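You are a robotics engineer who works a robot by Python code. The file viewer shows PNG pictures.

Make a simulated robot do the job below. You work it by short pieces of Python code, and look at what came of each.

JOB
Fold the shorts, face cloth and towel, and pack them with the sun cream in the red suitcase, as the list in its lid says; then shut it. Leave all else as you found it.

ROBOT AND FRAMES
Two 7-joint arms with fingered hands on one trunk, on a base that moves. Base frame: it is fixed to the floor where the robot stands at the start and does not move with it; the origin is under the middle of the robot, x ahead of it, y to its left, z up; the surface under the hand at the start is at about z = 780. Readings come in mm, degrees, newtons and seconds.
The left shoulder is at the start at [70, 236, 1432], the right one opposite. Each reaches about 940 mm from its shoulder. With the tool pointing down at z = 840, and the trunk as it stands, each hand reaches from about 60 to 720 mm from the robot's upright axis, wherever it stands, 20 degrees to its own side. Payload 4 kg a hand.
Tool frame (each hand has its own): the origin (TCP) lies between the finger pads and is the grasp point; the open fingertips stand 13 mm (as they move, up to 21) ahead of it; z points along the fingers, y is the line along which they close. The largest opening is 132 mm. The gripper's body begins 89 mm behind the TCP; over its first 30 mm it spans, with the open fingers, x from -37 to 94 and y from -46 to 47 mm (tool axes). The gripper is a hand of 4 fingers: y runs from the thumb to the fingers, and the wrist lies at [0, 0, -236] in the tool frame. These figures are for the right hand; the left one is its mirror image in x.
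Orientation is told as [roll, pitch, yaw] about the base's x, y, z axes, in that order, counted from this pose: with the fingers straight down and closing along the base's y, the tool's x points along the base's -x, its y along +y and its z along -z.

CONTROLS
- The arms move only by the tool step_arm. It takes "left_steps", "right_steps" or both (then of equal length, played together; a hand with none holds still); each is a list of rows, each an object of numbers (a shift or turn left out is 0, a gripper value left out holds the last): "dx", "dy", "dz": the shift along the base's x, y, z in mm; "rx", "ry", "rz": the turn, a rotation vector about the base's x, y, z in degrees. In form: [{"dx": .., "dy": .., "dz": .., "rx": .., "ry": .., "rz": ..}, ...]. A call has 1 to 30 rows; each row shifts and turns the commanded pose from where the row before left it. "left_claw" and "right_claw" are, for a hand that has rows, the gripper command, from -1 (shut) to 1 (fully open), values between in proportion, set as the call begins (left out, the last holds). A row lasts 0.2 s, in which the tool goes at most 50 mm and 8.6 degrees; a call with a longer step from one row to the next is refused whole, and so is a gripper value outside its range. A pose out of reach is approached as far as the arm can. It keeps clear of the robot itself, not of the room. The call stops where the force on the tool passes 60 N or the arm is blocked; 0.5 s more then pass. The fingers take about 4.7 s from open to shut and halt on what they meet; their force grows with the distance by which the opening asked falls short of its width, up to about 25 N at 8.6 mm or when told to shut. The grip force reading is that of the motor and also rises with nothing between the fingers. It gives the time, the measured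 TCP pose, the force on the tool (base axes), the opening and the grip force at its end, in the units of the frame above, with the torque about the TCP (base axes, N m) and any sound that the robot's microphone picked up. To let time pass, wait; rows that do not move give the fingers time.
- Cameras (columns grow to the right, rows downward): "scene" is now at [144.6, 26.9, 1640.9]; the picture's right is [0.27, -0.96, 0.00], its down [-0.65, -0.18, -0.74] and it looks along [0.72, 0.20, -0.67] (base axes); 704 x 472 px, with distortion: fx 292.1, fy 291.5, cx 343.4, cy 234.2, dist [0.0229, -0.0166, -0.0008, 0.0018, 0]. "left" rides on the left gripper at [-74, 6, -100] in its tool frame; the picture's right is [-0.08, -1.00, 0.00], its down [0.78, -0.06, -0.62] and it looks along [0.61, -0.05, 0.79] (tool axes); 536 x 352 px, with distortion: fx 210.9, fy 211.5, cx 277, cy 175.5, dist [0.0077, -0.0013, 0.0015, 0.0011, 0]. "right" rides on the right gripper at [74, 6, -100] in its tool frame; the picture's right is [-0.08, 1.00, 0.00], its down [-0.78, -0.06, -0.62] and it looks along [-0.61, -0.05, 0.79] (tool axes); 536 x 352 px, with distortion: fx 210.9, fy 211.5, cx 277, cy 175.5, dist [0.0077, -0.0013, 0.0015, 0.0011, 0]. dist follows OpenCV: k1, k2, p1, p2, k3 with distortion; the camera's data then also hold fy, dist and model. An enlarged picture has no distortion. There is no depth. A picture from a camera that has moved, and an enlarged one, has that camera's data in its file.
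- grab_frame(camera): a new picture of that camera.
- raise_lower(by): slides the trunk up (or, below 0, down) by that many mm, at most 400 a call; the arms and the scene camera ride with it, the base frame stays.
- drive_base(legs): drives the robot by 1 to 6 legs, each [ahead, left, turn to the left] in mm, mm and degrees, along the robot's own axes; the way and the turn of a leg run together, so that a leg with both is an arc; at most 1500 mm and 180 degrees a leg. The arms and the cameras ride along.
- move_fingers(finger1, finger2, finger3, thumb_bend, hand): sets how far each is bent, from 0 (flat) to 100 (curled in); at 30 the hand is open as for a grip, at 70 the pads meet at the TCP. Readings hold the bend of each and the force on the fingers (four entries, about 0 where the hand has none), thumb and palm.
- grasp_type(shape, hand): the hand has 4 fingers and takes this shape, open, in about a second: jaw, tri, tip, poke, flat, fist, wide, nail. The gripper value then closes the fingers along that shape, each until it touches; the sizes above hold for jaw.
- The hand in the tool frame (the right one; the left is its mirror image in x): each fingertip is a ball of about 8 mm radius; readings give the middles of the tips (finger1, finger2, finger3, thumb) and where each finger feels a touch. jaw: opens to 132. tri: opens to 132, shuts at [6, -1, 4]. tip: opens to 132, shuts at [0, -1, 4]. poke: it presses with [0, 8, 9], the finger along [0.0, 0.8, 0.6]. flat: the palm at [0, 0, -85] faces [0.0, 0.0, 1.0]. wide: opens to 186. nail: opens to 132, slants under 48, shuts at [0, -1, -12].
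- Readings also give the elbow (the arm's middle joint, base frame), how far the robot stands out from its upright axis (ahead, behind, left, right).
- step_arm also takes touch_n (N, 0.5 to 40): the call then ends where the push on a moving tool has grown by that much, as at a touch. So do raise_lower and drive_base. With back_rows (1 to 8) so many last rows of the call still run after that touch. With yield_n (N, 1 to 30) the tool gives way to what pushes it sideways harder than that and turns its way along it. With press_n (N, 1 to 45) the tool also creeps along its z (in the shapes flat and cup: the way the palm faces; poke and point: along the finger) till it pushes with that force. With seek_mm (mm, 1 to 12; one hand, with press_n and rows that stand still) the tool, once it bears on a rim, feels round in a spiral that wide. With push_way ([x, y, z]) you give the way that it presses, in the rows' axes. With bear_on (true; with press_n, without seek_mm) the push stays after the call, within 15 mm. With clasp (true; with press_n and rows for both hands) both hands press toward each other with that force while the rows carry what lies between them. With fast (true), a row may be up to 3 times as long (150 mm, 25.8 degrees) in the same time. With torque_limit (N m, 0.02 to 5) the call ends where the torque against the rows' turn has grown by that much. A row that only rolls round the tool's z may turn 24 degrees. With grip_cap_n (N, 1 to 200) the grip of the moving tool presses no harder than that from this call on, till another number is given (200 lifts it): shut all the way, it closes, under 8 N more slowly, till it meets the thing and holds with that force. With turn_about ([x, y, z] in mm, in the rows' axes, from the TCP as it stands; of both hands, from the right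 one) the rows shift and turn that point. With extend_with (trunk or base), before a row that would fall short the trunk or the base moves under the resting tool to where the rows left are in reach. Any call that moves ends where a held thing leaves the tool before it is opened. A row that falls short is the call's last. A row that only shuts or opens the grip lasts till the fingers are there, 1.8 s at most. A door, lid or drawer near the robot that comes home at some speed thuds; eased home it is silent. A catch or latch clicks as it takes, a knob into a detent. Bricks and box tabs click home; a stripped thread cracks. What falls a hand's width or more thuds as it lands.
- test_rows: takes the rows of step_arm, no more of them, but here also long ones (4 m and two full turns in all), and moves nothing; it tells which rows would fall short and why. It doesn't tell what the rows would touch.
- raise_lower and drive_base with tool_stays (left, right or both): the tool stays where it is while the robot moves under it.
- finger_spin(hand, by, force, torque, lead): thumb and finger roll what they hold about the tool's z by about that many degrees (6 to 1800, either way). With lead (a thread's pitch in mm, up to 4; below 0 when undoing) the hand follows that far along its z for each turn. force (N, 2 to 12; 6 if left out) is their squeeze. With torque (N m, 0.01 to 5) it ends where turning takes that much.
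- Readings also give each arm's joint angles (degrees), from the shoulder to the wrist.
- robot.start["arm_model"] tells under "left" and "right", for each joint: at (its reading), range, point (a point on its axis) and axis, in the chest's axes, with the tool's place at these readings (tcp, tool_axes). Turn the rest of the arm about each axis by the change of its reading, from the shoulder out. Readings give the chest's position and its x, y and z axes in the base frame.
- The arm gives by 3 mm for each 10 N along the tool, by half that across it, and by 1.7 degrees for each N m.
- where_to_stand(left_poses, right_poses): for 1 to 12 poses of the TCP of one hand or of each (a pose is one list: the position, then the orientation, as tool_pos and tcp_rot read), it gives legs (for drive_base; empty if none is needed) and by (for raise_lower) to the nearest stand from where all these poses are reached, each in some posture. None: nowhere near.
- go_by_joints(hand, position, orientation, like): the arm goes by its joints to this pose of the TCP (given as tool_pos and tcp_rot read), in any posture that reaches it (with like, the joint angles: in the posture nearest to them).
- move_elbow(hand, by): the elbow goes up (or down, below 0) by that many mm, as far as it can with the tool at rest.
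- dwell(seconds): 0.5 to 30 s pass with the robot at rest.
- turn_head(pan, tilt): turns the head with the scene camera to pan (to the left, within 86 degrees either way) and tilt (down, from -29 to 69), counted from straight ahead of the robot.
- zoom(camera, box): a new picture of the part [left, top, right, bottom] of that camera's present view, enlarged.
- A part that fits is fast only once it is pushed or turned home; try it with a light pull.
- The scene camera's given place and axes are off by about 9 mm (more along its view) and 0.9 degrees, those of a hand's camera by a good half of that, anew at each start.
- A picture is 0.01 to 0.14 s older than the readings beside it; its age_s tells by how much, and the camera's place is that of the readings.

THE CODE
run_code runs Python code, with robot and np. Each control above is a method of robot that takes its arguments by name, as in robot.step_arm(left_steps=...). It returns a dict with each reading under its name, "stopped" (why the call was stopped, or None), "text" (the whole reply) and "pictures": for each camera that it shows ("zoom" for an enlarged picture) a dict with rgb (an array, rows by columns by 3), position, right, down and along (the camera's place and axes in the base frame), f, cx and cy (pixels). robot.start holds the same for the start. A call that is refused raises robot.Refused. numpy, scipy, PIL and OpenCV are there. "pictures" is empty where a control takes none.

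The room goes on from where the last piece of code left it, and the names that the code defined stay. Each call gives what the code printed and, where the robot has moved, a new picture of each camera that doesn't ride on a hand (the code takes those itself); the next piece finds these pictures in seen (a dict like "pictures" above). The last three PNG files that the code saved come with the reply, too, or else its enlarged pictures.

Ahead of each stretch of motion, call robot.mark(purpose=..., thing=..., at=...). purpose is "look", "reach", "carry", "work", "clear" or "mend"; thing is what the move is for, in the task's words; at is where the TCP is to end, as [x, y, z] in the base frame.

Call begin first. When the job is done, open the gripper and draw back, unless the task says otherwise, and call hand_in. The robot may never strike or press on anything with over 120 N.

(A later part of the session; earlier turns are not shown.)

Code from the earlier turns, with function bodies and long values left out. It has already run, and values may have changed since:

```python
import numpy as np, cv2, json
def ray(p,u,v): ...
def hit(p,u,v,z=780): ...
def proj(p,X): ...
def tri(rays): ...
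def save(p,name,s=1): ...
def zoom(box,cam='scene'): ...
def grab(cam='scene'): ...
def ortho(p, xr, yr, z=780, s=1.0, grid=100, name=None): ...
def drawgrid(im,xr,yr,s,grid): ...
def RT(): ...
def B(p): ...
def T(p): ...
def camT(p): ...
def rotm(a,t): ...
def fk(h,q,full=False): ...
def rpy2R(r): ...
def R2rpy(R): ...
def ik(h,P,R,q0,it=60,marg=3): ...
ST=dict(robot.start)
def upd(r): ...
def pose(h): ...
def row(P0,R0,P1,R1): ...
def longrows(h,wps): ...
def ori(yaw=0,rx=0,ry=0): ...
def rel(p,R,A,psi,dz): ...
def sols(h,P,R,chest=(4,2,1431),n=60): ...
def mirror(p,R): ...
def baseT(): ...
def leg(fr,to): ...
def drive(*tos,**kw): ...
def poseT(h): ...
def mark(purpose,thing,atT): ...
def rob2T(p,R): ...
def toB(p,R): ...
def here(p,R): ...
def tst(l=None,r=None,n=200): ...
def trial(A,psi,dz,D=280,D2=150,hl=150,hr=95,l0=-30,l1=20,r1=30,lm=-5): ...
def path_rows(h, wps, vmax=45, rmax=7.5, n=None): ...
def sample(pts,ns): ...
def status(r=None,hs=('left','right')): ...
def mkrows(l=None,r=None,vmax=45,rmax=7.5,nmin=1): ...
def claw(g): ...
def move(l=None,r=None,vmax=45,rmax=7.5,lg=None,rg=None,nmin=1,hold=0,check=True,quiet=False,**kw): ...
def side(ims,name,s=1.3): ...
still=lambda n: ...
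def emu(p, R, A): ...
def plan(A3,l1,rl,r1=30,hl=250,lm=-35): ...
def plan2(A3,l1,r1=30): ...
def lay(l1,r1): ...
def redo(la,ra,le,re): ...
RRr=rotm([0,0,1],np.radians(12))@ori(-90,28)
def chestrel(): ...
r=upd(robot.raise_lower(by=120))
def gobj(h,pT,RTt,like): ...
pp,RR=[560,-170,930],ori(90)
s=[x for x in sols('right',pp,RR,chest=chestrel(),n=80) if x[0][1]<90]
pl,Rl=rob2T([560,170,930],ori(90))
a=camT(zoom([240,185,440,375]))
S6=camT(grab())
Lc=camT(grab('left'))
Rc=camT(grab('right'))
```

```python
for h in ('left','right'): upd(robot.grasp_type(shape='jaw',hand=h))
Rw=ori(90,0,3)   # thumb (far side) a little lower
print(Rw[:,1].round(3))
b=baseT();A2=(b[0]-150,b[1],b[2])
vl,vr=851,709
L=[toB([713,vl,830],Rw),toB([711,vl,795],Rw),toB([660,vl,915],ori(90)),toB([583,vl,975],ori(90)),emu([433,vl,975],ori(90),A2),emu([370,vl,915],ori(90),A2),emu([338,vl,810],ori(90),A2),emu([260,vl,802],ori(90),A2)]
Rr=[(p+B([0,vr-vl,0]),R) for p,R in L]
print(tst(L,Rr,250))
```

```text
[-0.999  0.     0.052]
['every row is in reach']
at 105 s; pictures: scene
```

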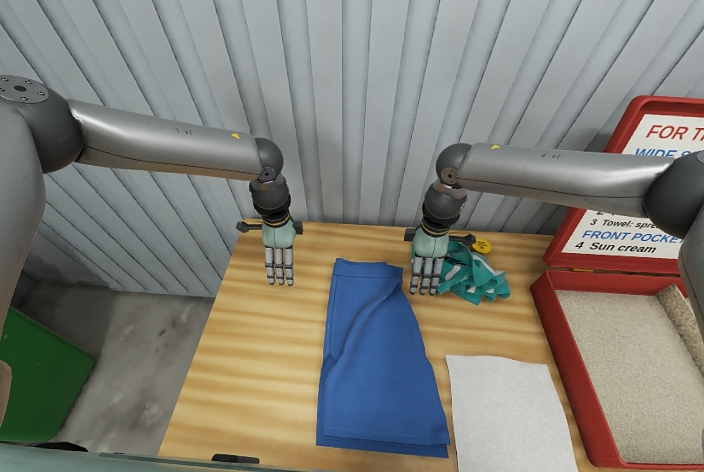

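```python
mark('reach','shorts',[711,709,797])
move(l=[([711,vl,850],Rw),([711,vl,822],Rw)],r=[([709,vr,850],Rw),([709,vr,822],Rw)],vmax=14,lg=44,rg=44)
print(ST['left_fingertips'],ST['right_fingertips'])
def tips(h):
    P,R=poseT(h);return np.array([P+R@np.array(t) for t in ST[h+'_fingertips']])
def otips(p,h,xr,yr,z=786,s=2.5,grid=25):
    im=ortho(p,xr,yr,z=z,s=s,grid=grid)
    for t in tips(h): cv2.circle(im,(int((yr[1]-t[1])*s),int((xr[1]-t[0])*s)),int(8*s),(255,0,0),1)
    return im
Lc=camT(grab('left'));Rc=camT(grab('right'));side([Lc,Rc],'a.png',1.5)
side([otips(Lc,'left',(630,790),(760,920),s=4),otips(Rc,'right',(630,790),(620,780),s=4)],'b.png',1)
```

```text
left [711.  851.7 822.5] [ 2.9 -0.1 90.2] gap 43.7 gf 0.1 F [ 0.3  0.1 -0.2] q [76, -6, -129, 37, -57, 21, -36]
right [709.3 709.1 822.1] [ 2.8 -0.1 90.1] gap 44.9 gf 0.1 F [-0.6  0.2 -0.2] q [74, 2, -116, 41, -62, 10, -45]
stopped: None {"left joints allow a turn about the tool's z of": [150.0, -230.0], "right joints allow a turn about the tool's z of": [360.0, -150.0]}
[[-22.6, 30.3, 4.8], [-0.2, 30.0, 4.7], [23.3, 30.4, 5.6], [0.5, -31.4, 3.2]] [[23.2, 30.1, 6.1], [-0.6, 29.9, 5.2], [-23.4, 30.4, 4.7], [-0.2, -31.9, 3.1]]
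at 109 s; pictures: scene, a.png, b.png
```

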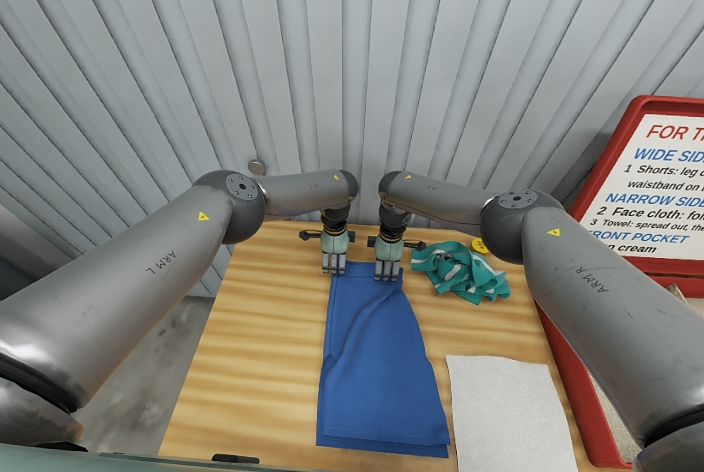

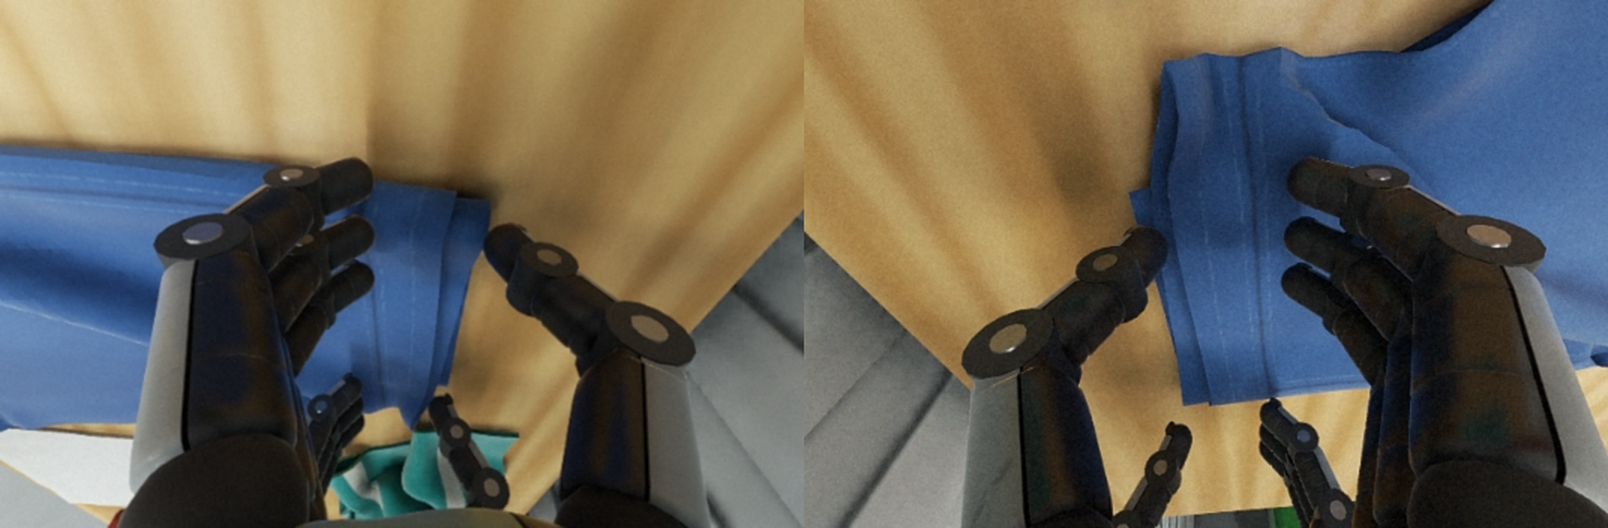

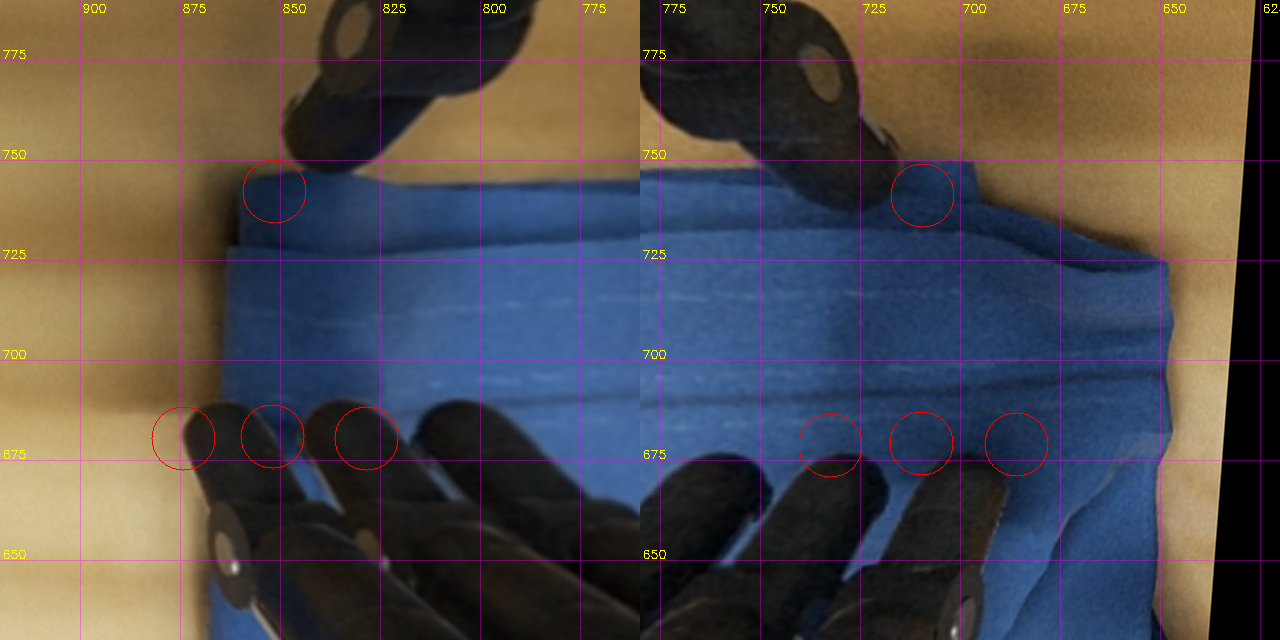

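```python
COR={'left':np.array([4.5,1.7,0]),'right':np.array([-3,-5.7,0])}
def hcam(h,p=None):
    p=camT(grab(h) if p is None else p);P,R=poseT(h);p['position']=p['position']+R@COR[h];return p
def pinch(hs,N=7,n1=6,n2=11):
    kw={h+'_steps':still(n1) for h in hs}
    r=upd(robot.step_arm(**kw,press_n=N,push_way=[0,0,-1]));status(r,hs)
    kw={h+'_steps':still(n2) for h in hs};kw.update({h+'_claw':-1 for h in hs})
    r=upd(robot.step_arm(**kw,press_n=N,push_way=[0,0,-1]));status(r,hs)
    for h in hs: print(h,ST[h+'_fingertips'])
mark('work','shorts',[709,710,797])
move(l=[([705,848,803],Rw)],r=[([709,710,803],Rw)],vmax=12,quiet=True)
pinch(('left','right'),N=8)
Lc=hcam('left');Rc=hcam('right');side([Lc,Rc],'a.png',1.5)
side([zoom([190,70,400,210],'left'),zoom([190,70,400,210],'right')],'b.png',1.5)
```

```text
left [705.4 848.4 790. ] [ 3.2  0.3 89.7] gap 44.5 gf 0.0 F [0.4 1.1 5.9] q [70, -11, -135, 26, -53, 27, -38]
right [709.4 710.  798.8] [ 2.6 -0.1 89.6] gap 43.3 gf 0.0 F [-1.2 -0.1  8.7] q [71, -2, -118, 32, -60, 13, -47]
stopped: None {'left_mean force': [-0.03, 0.68, 2.7], 'right_mean force': [-0.79, 0.06, 5.76], "left joints allow a turn about the tool's z of": [140.0, -20.0], "right joints allow a turn about the tool's z of": [240.0, -10.0]}
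left [705.2 846.7 790.1] [ 3.4  0.4 89.6] gap 7.0 gf 24.7 F [-0.8 -0.5  7.8] q [70, -12, -136, 25, -53, 28, -38]
right [707.4 710.9 798.9] [ 3.2  0.  90. ] gap 5.9 gf 25.3 F [-3.1  1.8  7.7] q [70, -3, -119, 30, -61, 14, -48]
stopped: None {'left_mean force': [-0.47, -1.0, 8.0], 'right_mean force': [-3.57, 0.95, 8.34], "left joints allow a turn about the tool's z of": [140.0, -20.0], "right joints allow a turn about the tool's z of": [240.0, -10.0]}
left [[-22.7, -9.4, -0.5], [-0.4, 20.6, 3.9], [22.8, 12.8, 3.1], [0.5, -0.3, -2.3]]
right [[22.6, -5.9, 2.4], [-0.6, 7.6, 4.9], [-23.0, -0.7, 3.4], [0.1, -12.9, 0.1]]
at 118 s; pictures: scene, a.png, b.png
```

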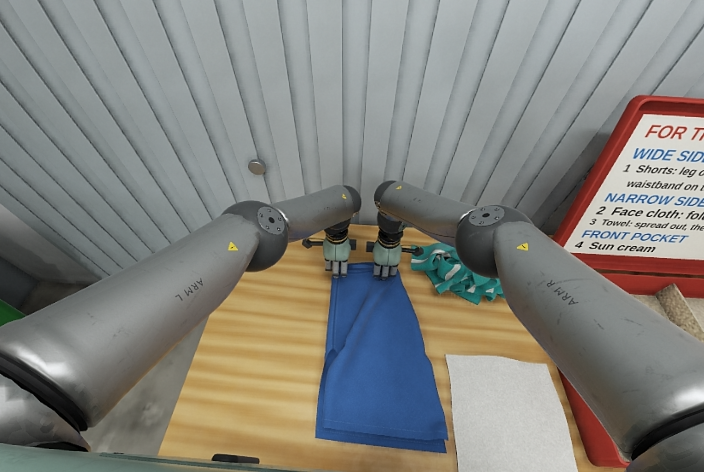

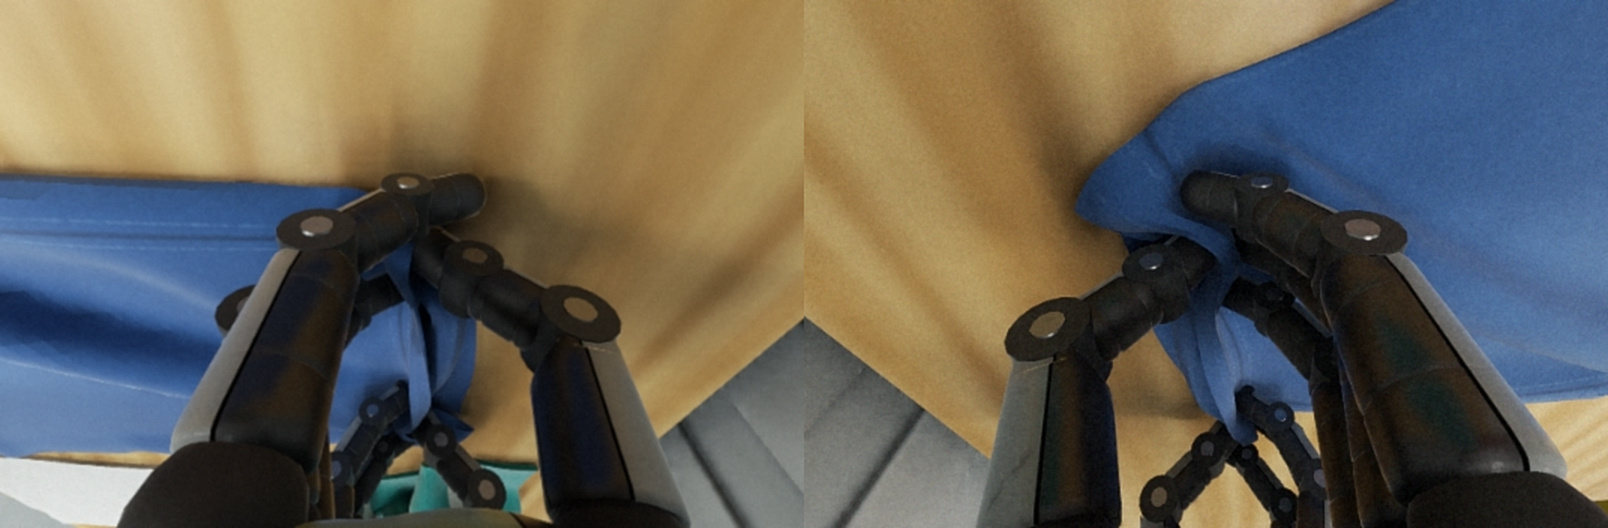

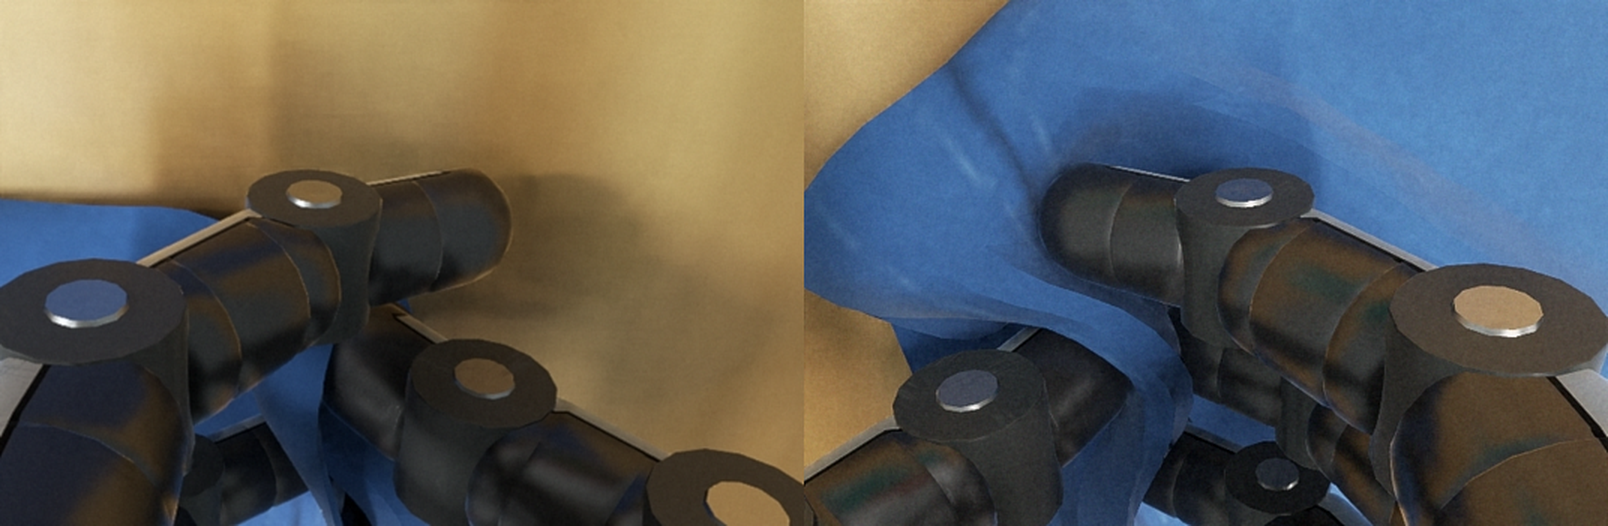

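```python
mark('work','shorts',[338,710,812])
move(l=[([703,847,820],Rw),([692,847,860],ori(90))],r=[([706,711,824],Rw),([694,711,862],ori(90))],vmax=14)
Lc=hcam('left');Rc=hcam('right');side([Lc,Rc],'a.png',1.5)
a=camT(zoom([290,220,450,330]));save(a,'b.png',1.5)
```

```text
left [690. 846. 856.] [-0.1  0.  90.2] gap 2.0 gf 24.5 F [ 0.8 -4.3 -0.5] q [82, 3, -121, 59, -58, 8, -29]
right [692.8 711.5 859.1] [ 0.1 -0.2 90.2] gap 2.7 gf 24.3 F [-1.7  3.5 -0.5] q [78, 10, -110, 61, -64, 0, -38]
stopped: None {"left joints allow a turn about the tool's z of": [160.0, -230.0], "right joints allow a turn about the tool's z of": [230.0, -160.0]}
at 120 s; pictures: scene, a.png, b.png
```

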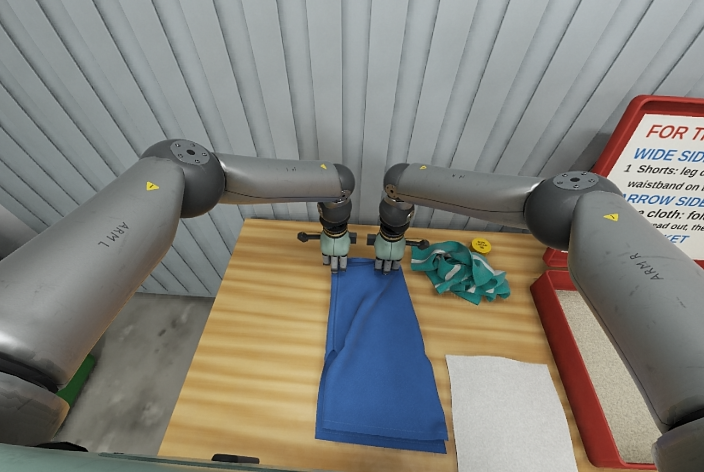

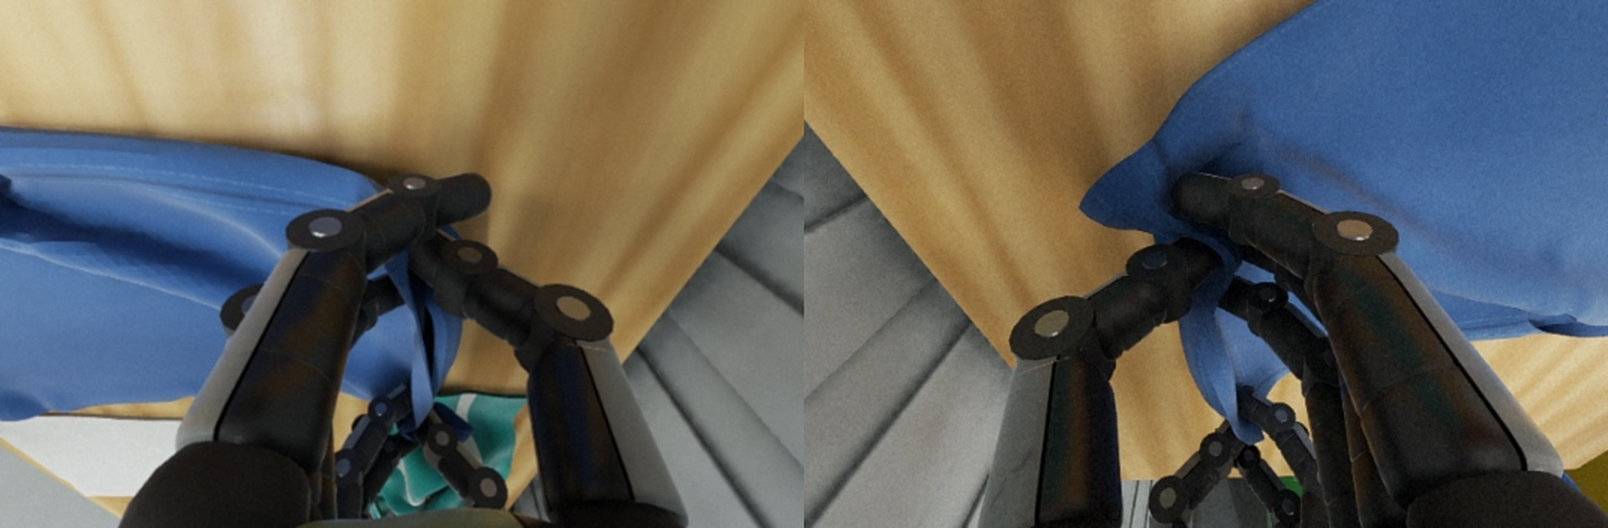

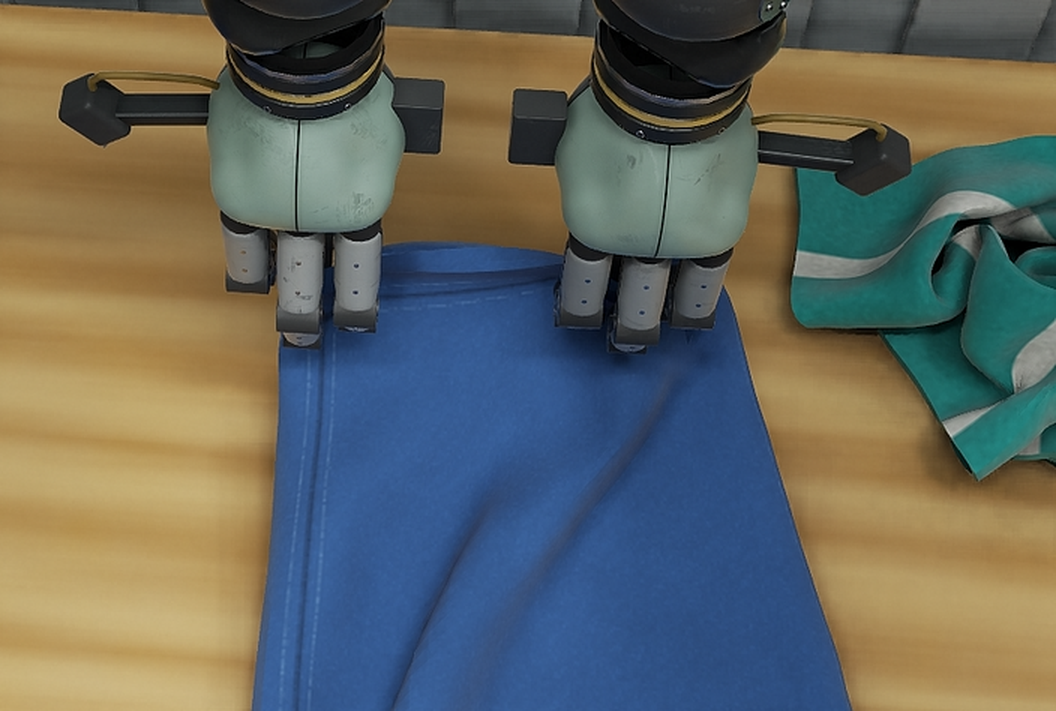

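```python
vl,vr=845,712.5
def both(ws): return dict(l=[([u,vl,z],R) for u,z,R in ws],r=[([u,vr,z],R) for u,z,R in ws])
move(**both([(650,918,ori(90)),(590,950,ori(90,0,-5))]),vmax=28)
b=baseT();drive((b[0]-168,b[1],b[2]));status()
pl,_=poseT('left');pr,_=poseT('right')
for an in (-45,-35,-25,-15,0):
    w=both([(372,900,ori(90,0,an/2)),(340,850,ori(90,0,an*.85)),(330,818,ori(90,0,an))])
    t=tst([toB(*x) for x in w['l']],[toB(*x) for x in w['r']],130);print(an,t)
    if 'short' not in str(t):break
Lc=hcam('left');Rc=hcam('right');side([Lc,Rc],'a.png',1.5)
```

```text
left [590.8 846.5 950. ] [-5.  -0.1 90. ] gap 1.6 gf 25.1 F [ 1.  -4.8 -0.7] q [91, 16, -113, 100, -67, -8, -7]
right [590.9 711.9 949.5] [-5.   0.  89.8] gap 2.7 gf 24.7 F [-0.7  4.2 -0.3] q [88, 23, -108, 103, -71, -12, -11]
stopped: None {"left joints allow a turn about the tool's z of": [180.0, -180.0], "right joints allow a turn about the tool's z of": [180.0, -170.0]}
drive [[-168.0, 0.3, 0.0]] -> [-63.5 797.1   0. ] None
left [424.5 843.8 951.4] [-5.1 -0.1 89.9] gap 1.2 gf 24.6 F [ 1.1 -4.  -0.7] q [91, 16, -113, 100, -67, -8, -7]
right [423.9 709.6 950.8] [-5.1 -0.1 89.7] gap 2.7 gf 25.5 F [-0.7  3.9 -0.3] q [88, 23, -108, 103, -71, -12, -11]
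-45 ['left hand would fall short: row 2 (row 2: the arm would meet the other arm; short by 19.0 mm and 5.0 degrees; another posture of t']
-35 ['every row is in reach']
at 123 s; pictures: scene, a.png
```

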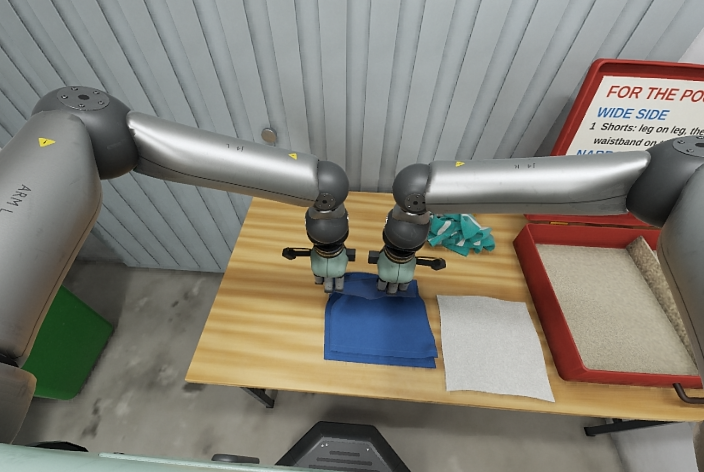

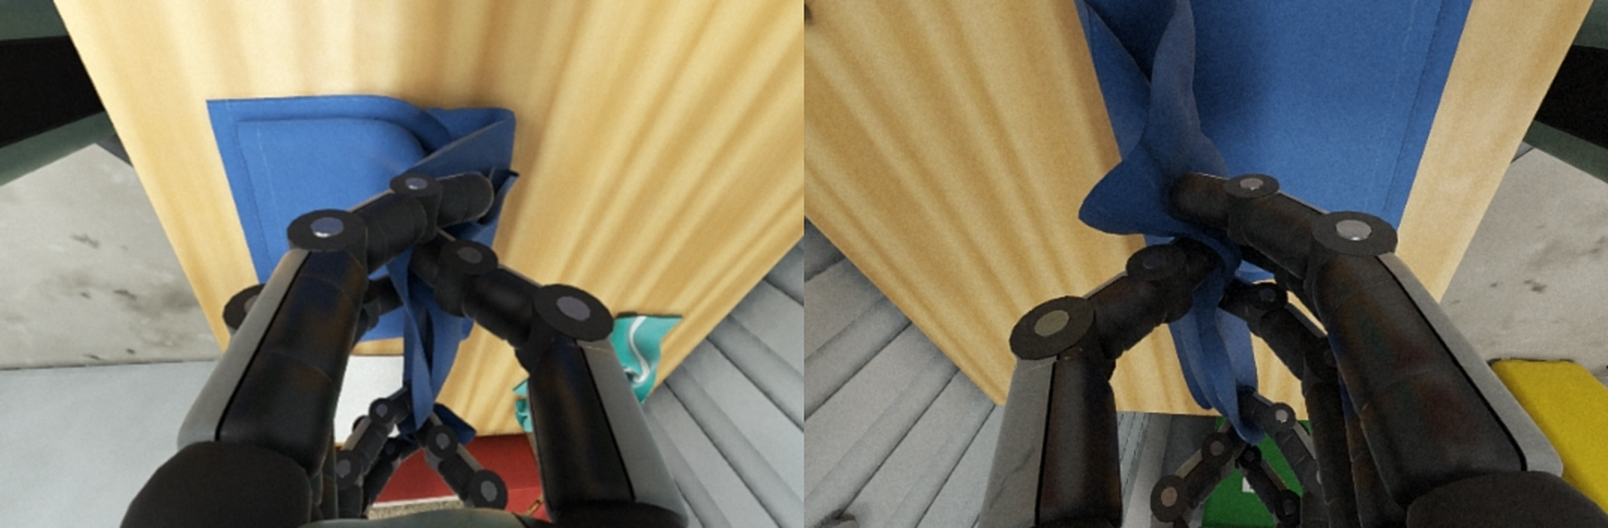

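```python
vl,vr=844,712
move(**both([(372,900,ori(90,0,-17)),(340,850,ori(90,0,-30)),(326,820,ori(90,0,-35))]),vmax=22,rmax=4)
S7=camT(grab());Lc=hcam('left');Rc=hcam('right');side([Lc,Rc],'a.png',1.5)
side([ortho(p,(200,600),(530,930),z=792,s=1.4,grid=50) for p in (Lc,Rc,S7)],'b.png',1)
```

```text
left [327.  843.5 819.2] [-35.    0.   90.1] gap 1.2 gf 24.7 F [ 2.  -4.6  0.8] q [66, 7, -127, 106, -69, -68, 18]
right [326.8 712.6 819.1] [-34.8   0.1  90.2] gap 2.0 gf 25.0 F [-0.4  2.3 -0.3] q [68, 14, -129, 111, -59, -70, 7]
stopped: None {"left joints allow a turn about the tool's z of": [50.0, -360.0], "right joints allow a turn about the tool's z of": [360.0, -20.0]}
at 127 s; pictures: scene, a.png, b.png
```

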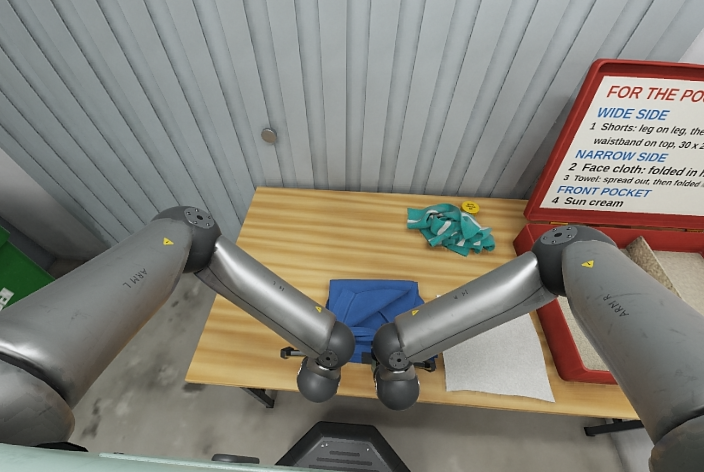

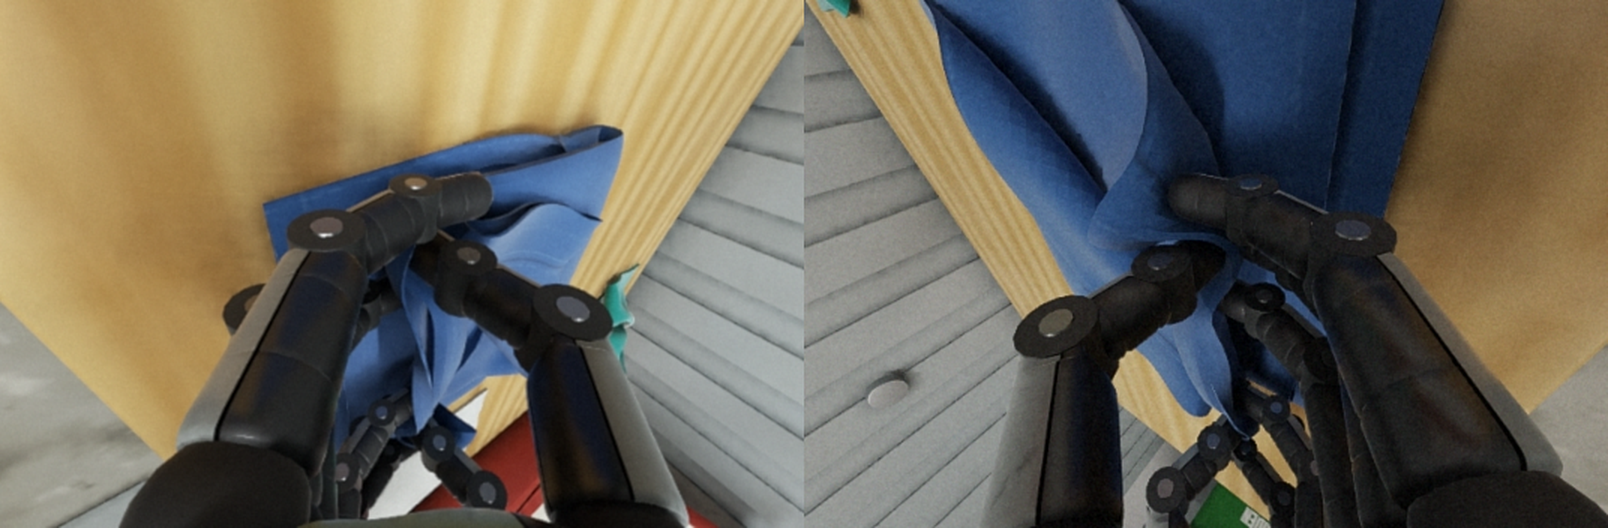

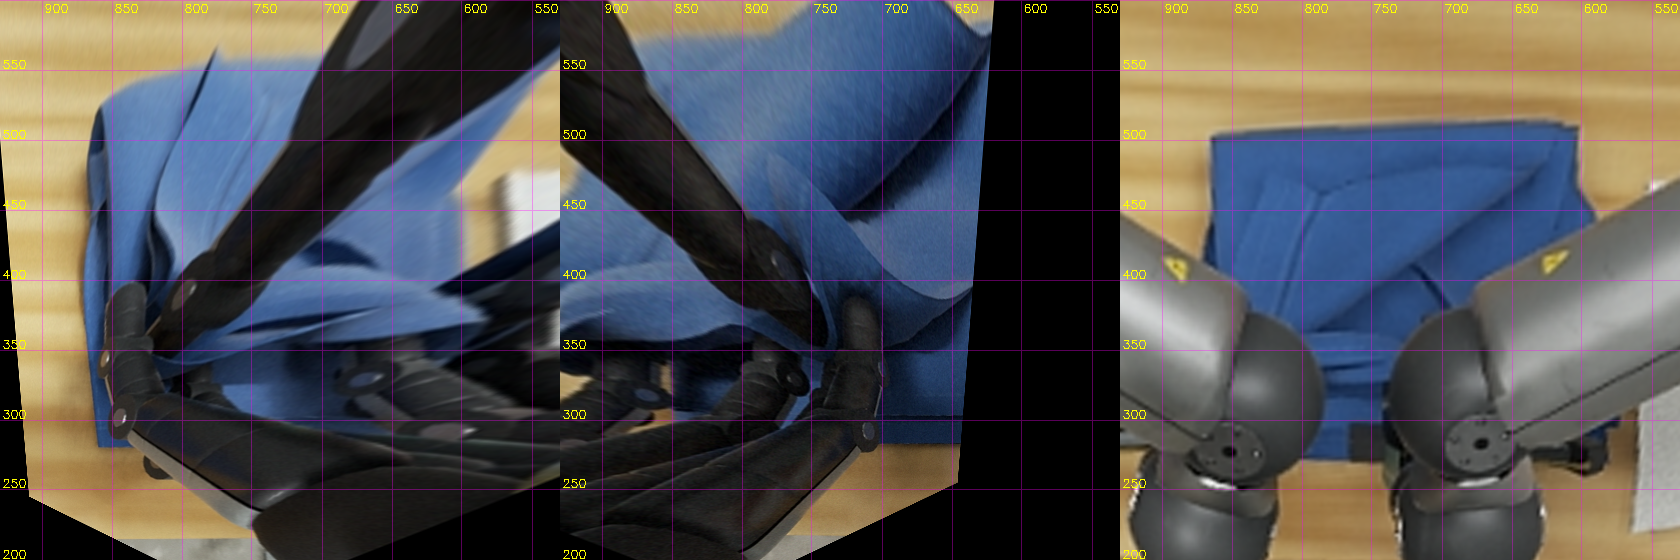

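```python
a=camT(zoom([310,265,440,352]));save(a,'a.png',1.6)
side([zoom([200,60,460,310],'left'),zoom([70,0,360,290],'right')],'b.png',1.5)
```

```text
at 127 s; pictures: a.png, b.png
```

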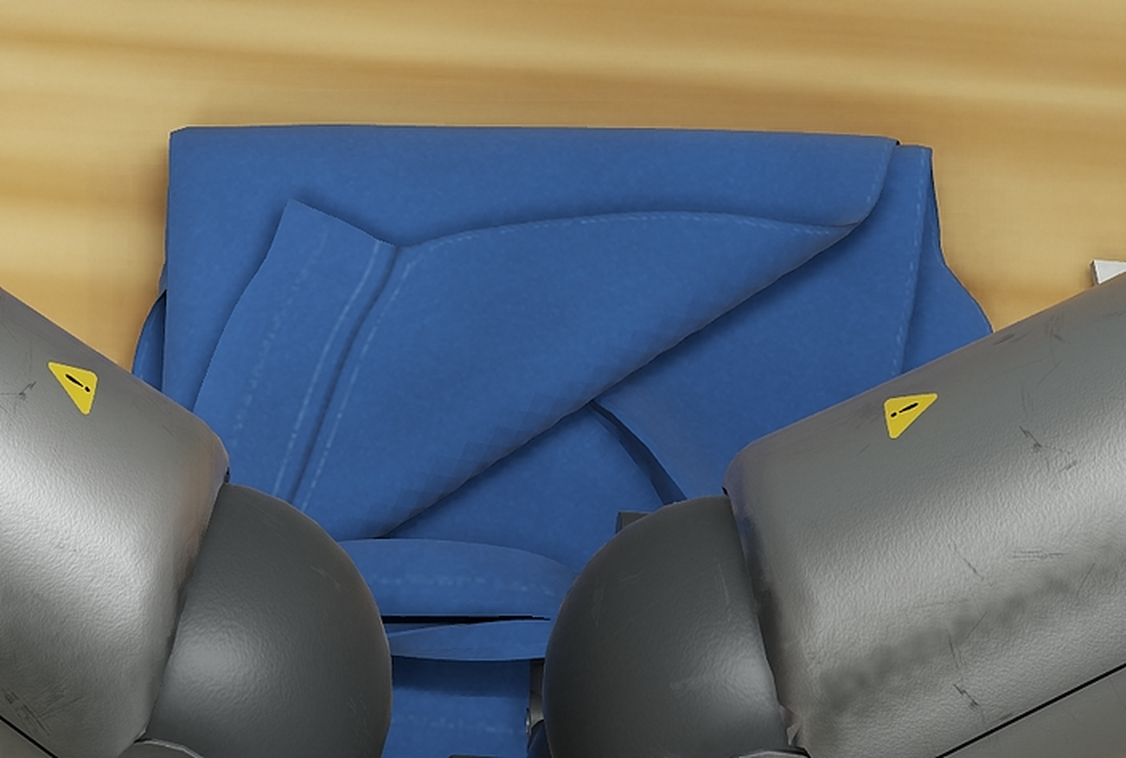

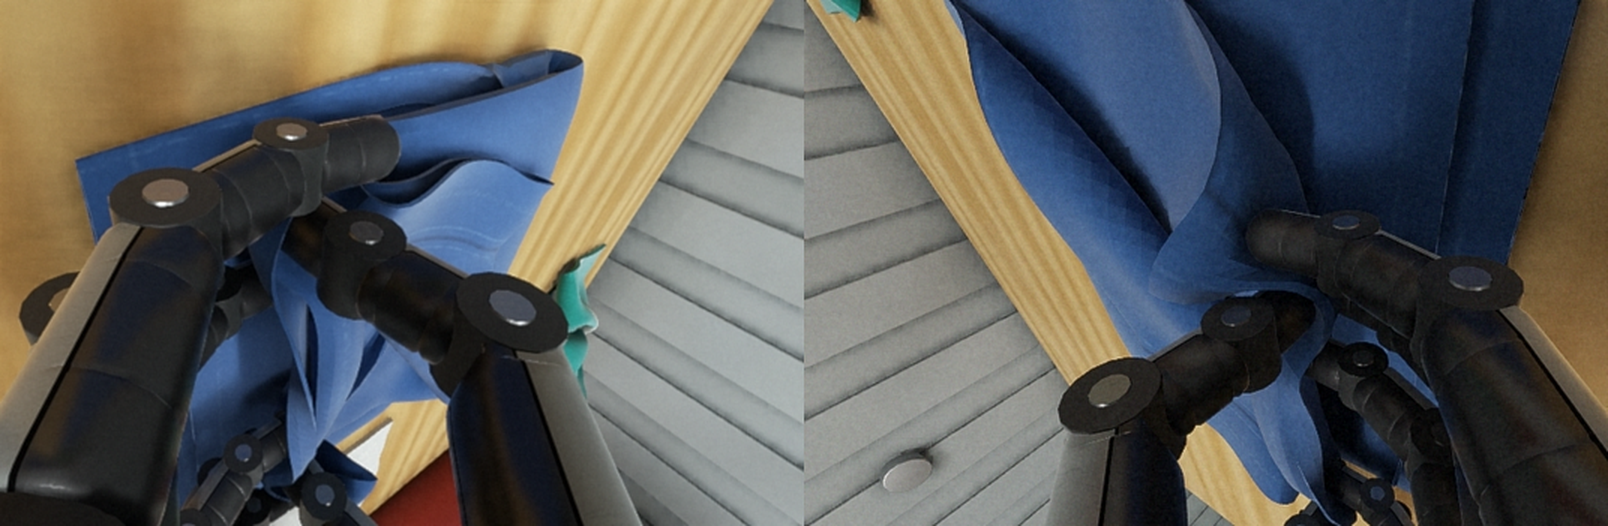

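```python
move(**both([(313,818,ori(90,0,-35))]),vmax=10,quiet=True)
mark('clear','shorts',[265,712,850])
r=upd(robot.step_arm(left_steps=still(4),right_steps=still(4),left_claw=claw(46),right_claw=claw(46)))
move(**both([(322,816,ori(90,0,-10)),(318,811,ori(90)),(252,809,ori(90))]),vmax=12,rmax=6)
Lc=hcam('left');Rc=hcam('right');side([Lc,Rc],'a.png',1.5)
```

```text
left [252.5 844.2 808.3] [ 0.1  0.2 90. ] gap 45.2 gf 0.1 F [ 0.5 -0.   0.4] q [71, 14, -121, 107, -60, -28, 0]
right [251.7 712.3 809.7] [ 0.  -0.2 89.9] gap 46.0 gf 0.0 F [-0.1  0.2 -0.2] q [72, 20, -122, 110, -59, -29, -2]
stopped: None {"left joints allow a turn about the tool's z of": [180.0, -180.0], "right joints allow a turn about the tool's z of": [180.0, -180.0]}
at 133 s; pictures: scene, a.png
```

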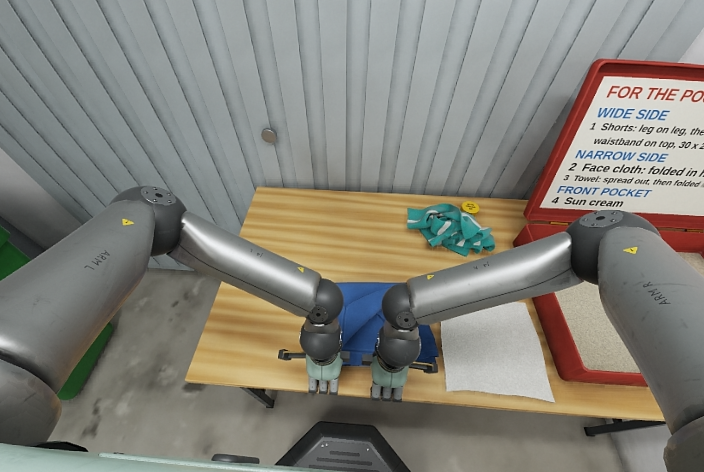

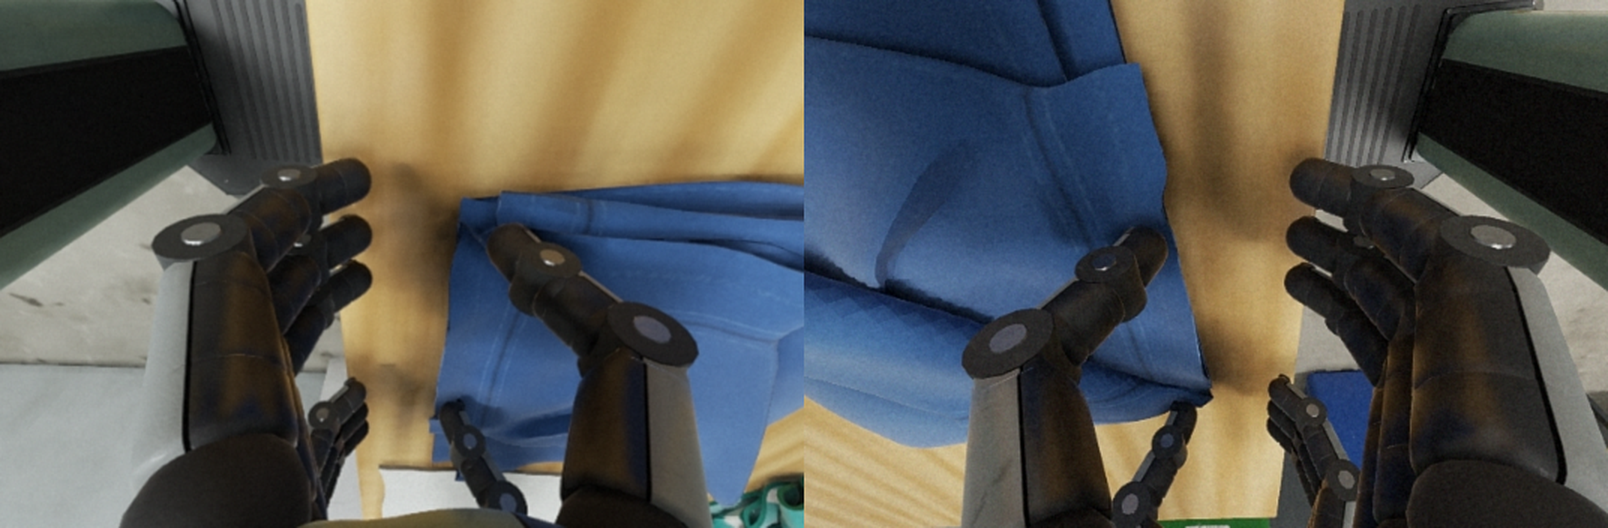

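```python
mark('mend','shorts',[470,900,880])
move(l=[([252,848,850],ori(90)),([440,935,885],ori(90))],r=[([252,708,850],ori(90)),([440,570,885],ori(90))],vmax=40)
a=camT(zoom([300,265,460,375]));save(a,'a.png',1.6)
Lc=hcam('left');Rc=hcam('right')
side([ortho(p,(220,560),(540,900),z=795,s=1.8,grid=50) for p in (Lc,Rc,a)],'b.png',1)
```

```text
left [440.2 934.8 885.3] [ 0.2 -0.2 89.8] gap 45.6 gf 0.0 F [ 0.1  0.1 -0.1] q [85, 26, -117, 92, -61, -6, -24]
right [440.9 570.2 884.3] [ 0.1 -0.2 89.9] gap 46.0 gf 0.0 F [-0.4  0.  -0.3] q [87, 37, -120, 95, -58, -5, -32]
stopped: None {"left joints allow a turn about the tool's z of": [160.0, -200.0], "right joints allow a turn about the tool's z of": [210.0, -150.0]}
at 136 s; pictures: scene, a.png, b.png
```

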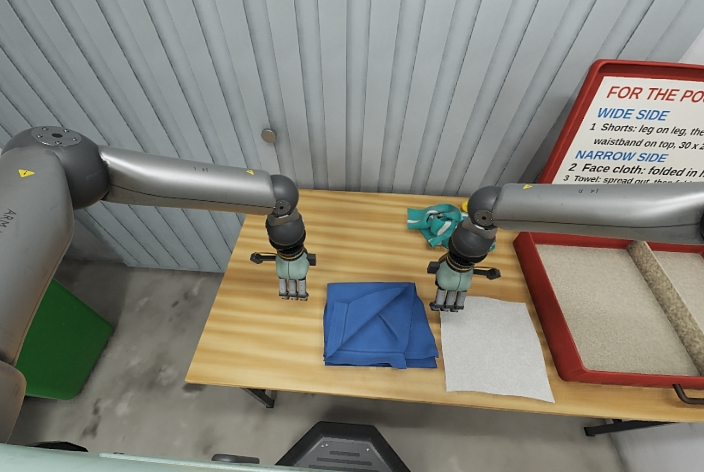

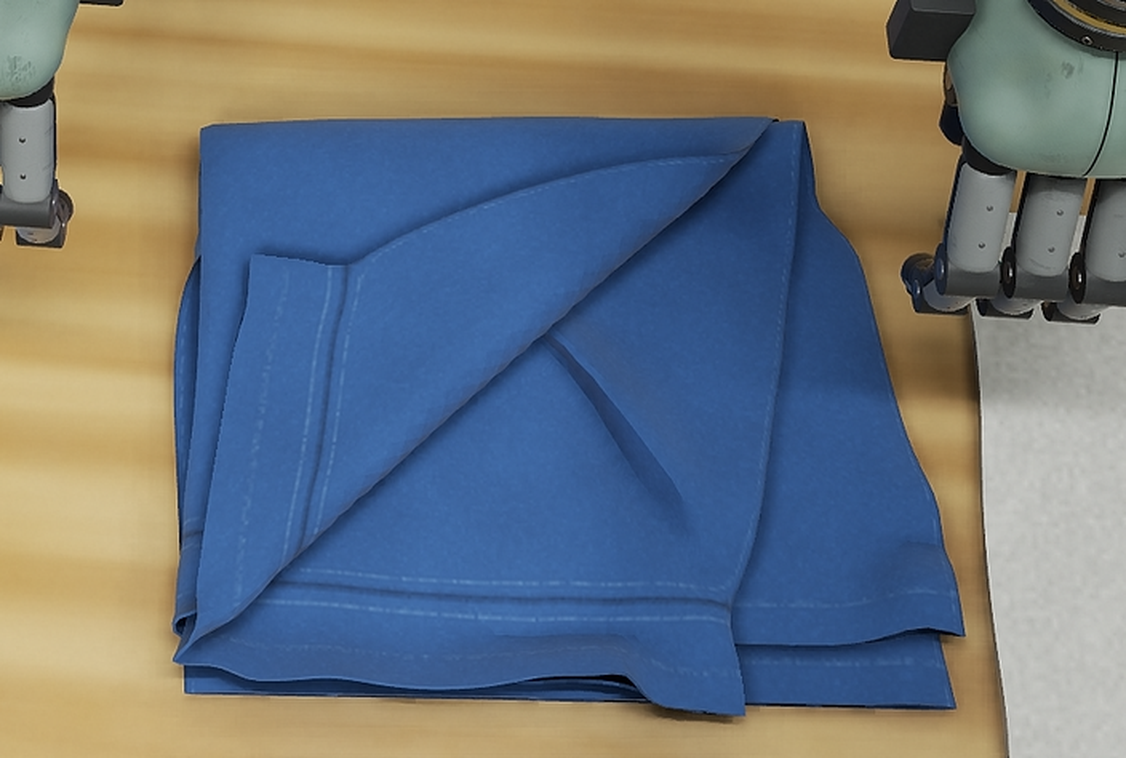

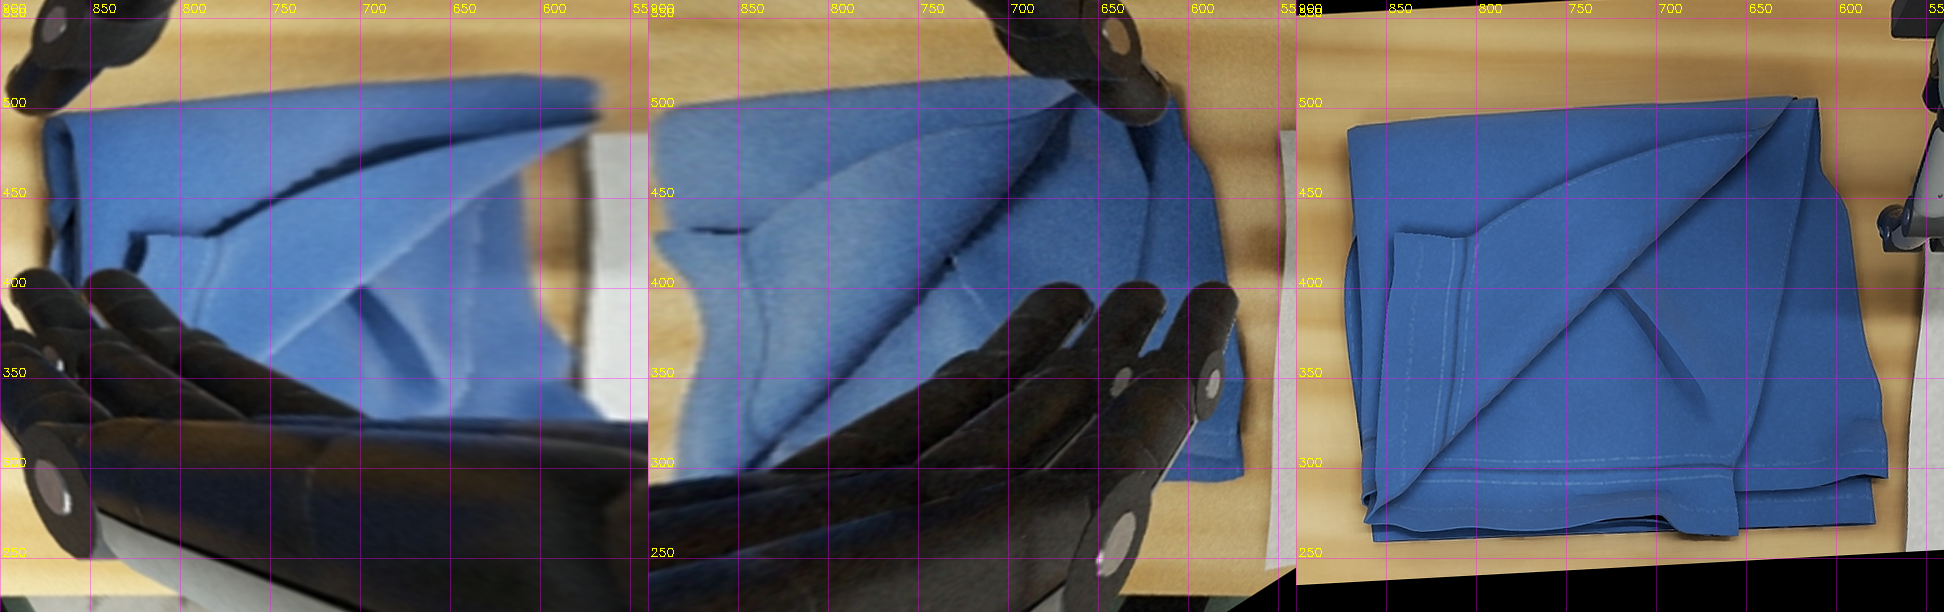

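```python
def hzoom(h,c,w=110):
    return hcam(h,zoom([c[0]-w/2,c[1]-w/3,c[0]+w/2,c[1]+w/3],h))
X=[445,845,812]
zl=hzoom('left',proj(Lc,X)[0],150);zr=hzoom('right',proj(Rc,X)[0],100)
side([zl,zr],'a.png',1.5)
```

```text
at 136 s; pictures: a.png
```

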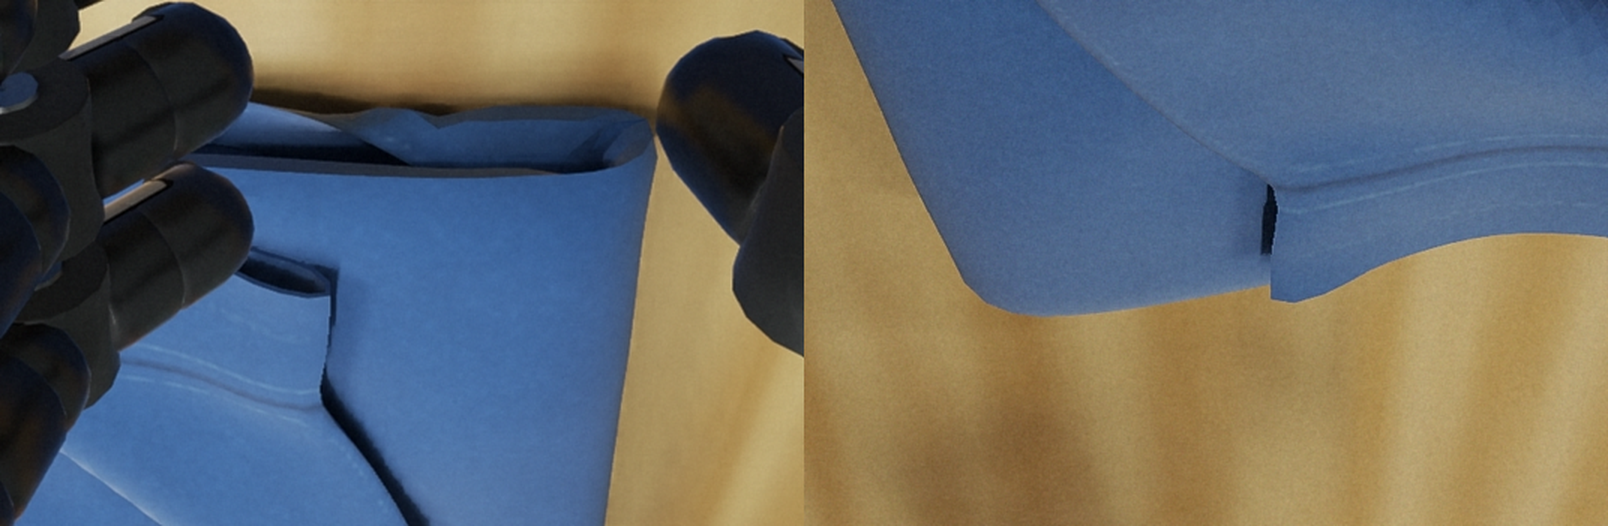

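```python
def t2(p1,a1,p2,a2,s1=1.5,s2=1.5): 
    X,e=tri([ray(p1,a1[0]/s1,a1[1]/s1),ray(p2,a2[0]/s2,a2[1]/s2)]);return X.round(1),np.round(e,1)
print(t2(zl,(330,296),zr,(467,298)),t2(zl,(322,400),zr,(471,186)))
print(t2(zl,(330,296),a,(251,254),1.5,1.6),t2(zl,(655,150),a,(202,128),1.5,1.6), t2(zl,(322,400),a,(350,265),1.5,1.6))
for z in (795,800,805,810,815): print(z,hit(zl,400/1.5,177/1.5,z).round(),hit(a,200/1.6,220/1.6,z).round())
```

```text
(array([431.2, 842.8, 820.7]), array([1., 1.])) (array([430.1, 806.2, 817. ]), array([0.6, 0.6]))
(array([426. , 842.1, 816.2]), array([5., 5.])) (array([492.3, 869.7, 796.2]), array([4.6, 4.6])) (array([425.6, 802.3, 810.6]), array([4.5, 4.5]))
795 [444. 855. 795.] [445. 868. 795.]
800 [443. 859. 800.] [442. 867. 800.]
805 [443. 863. 805.] [440. 867. 805.]
810 [443. 867. 810.] [438. 866. 810.]
815 [443. 870. 815.] [435. 866. 815.]
at 136 s; pictures: none, as the robot has not moved
```

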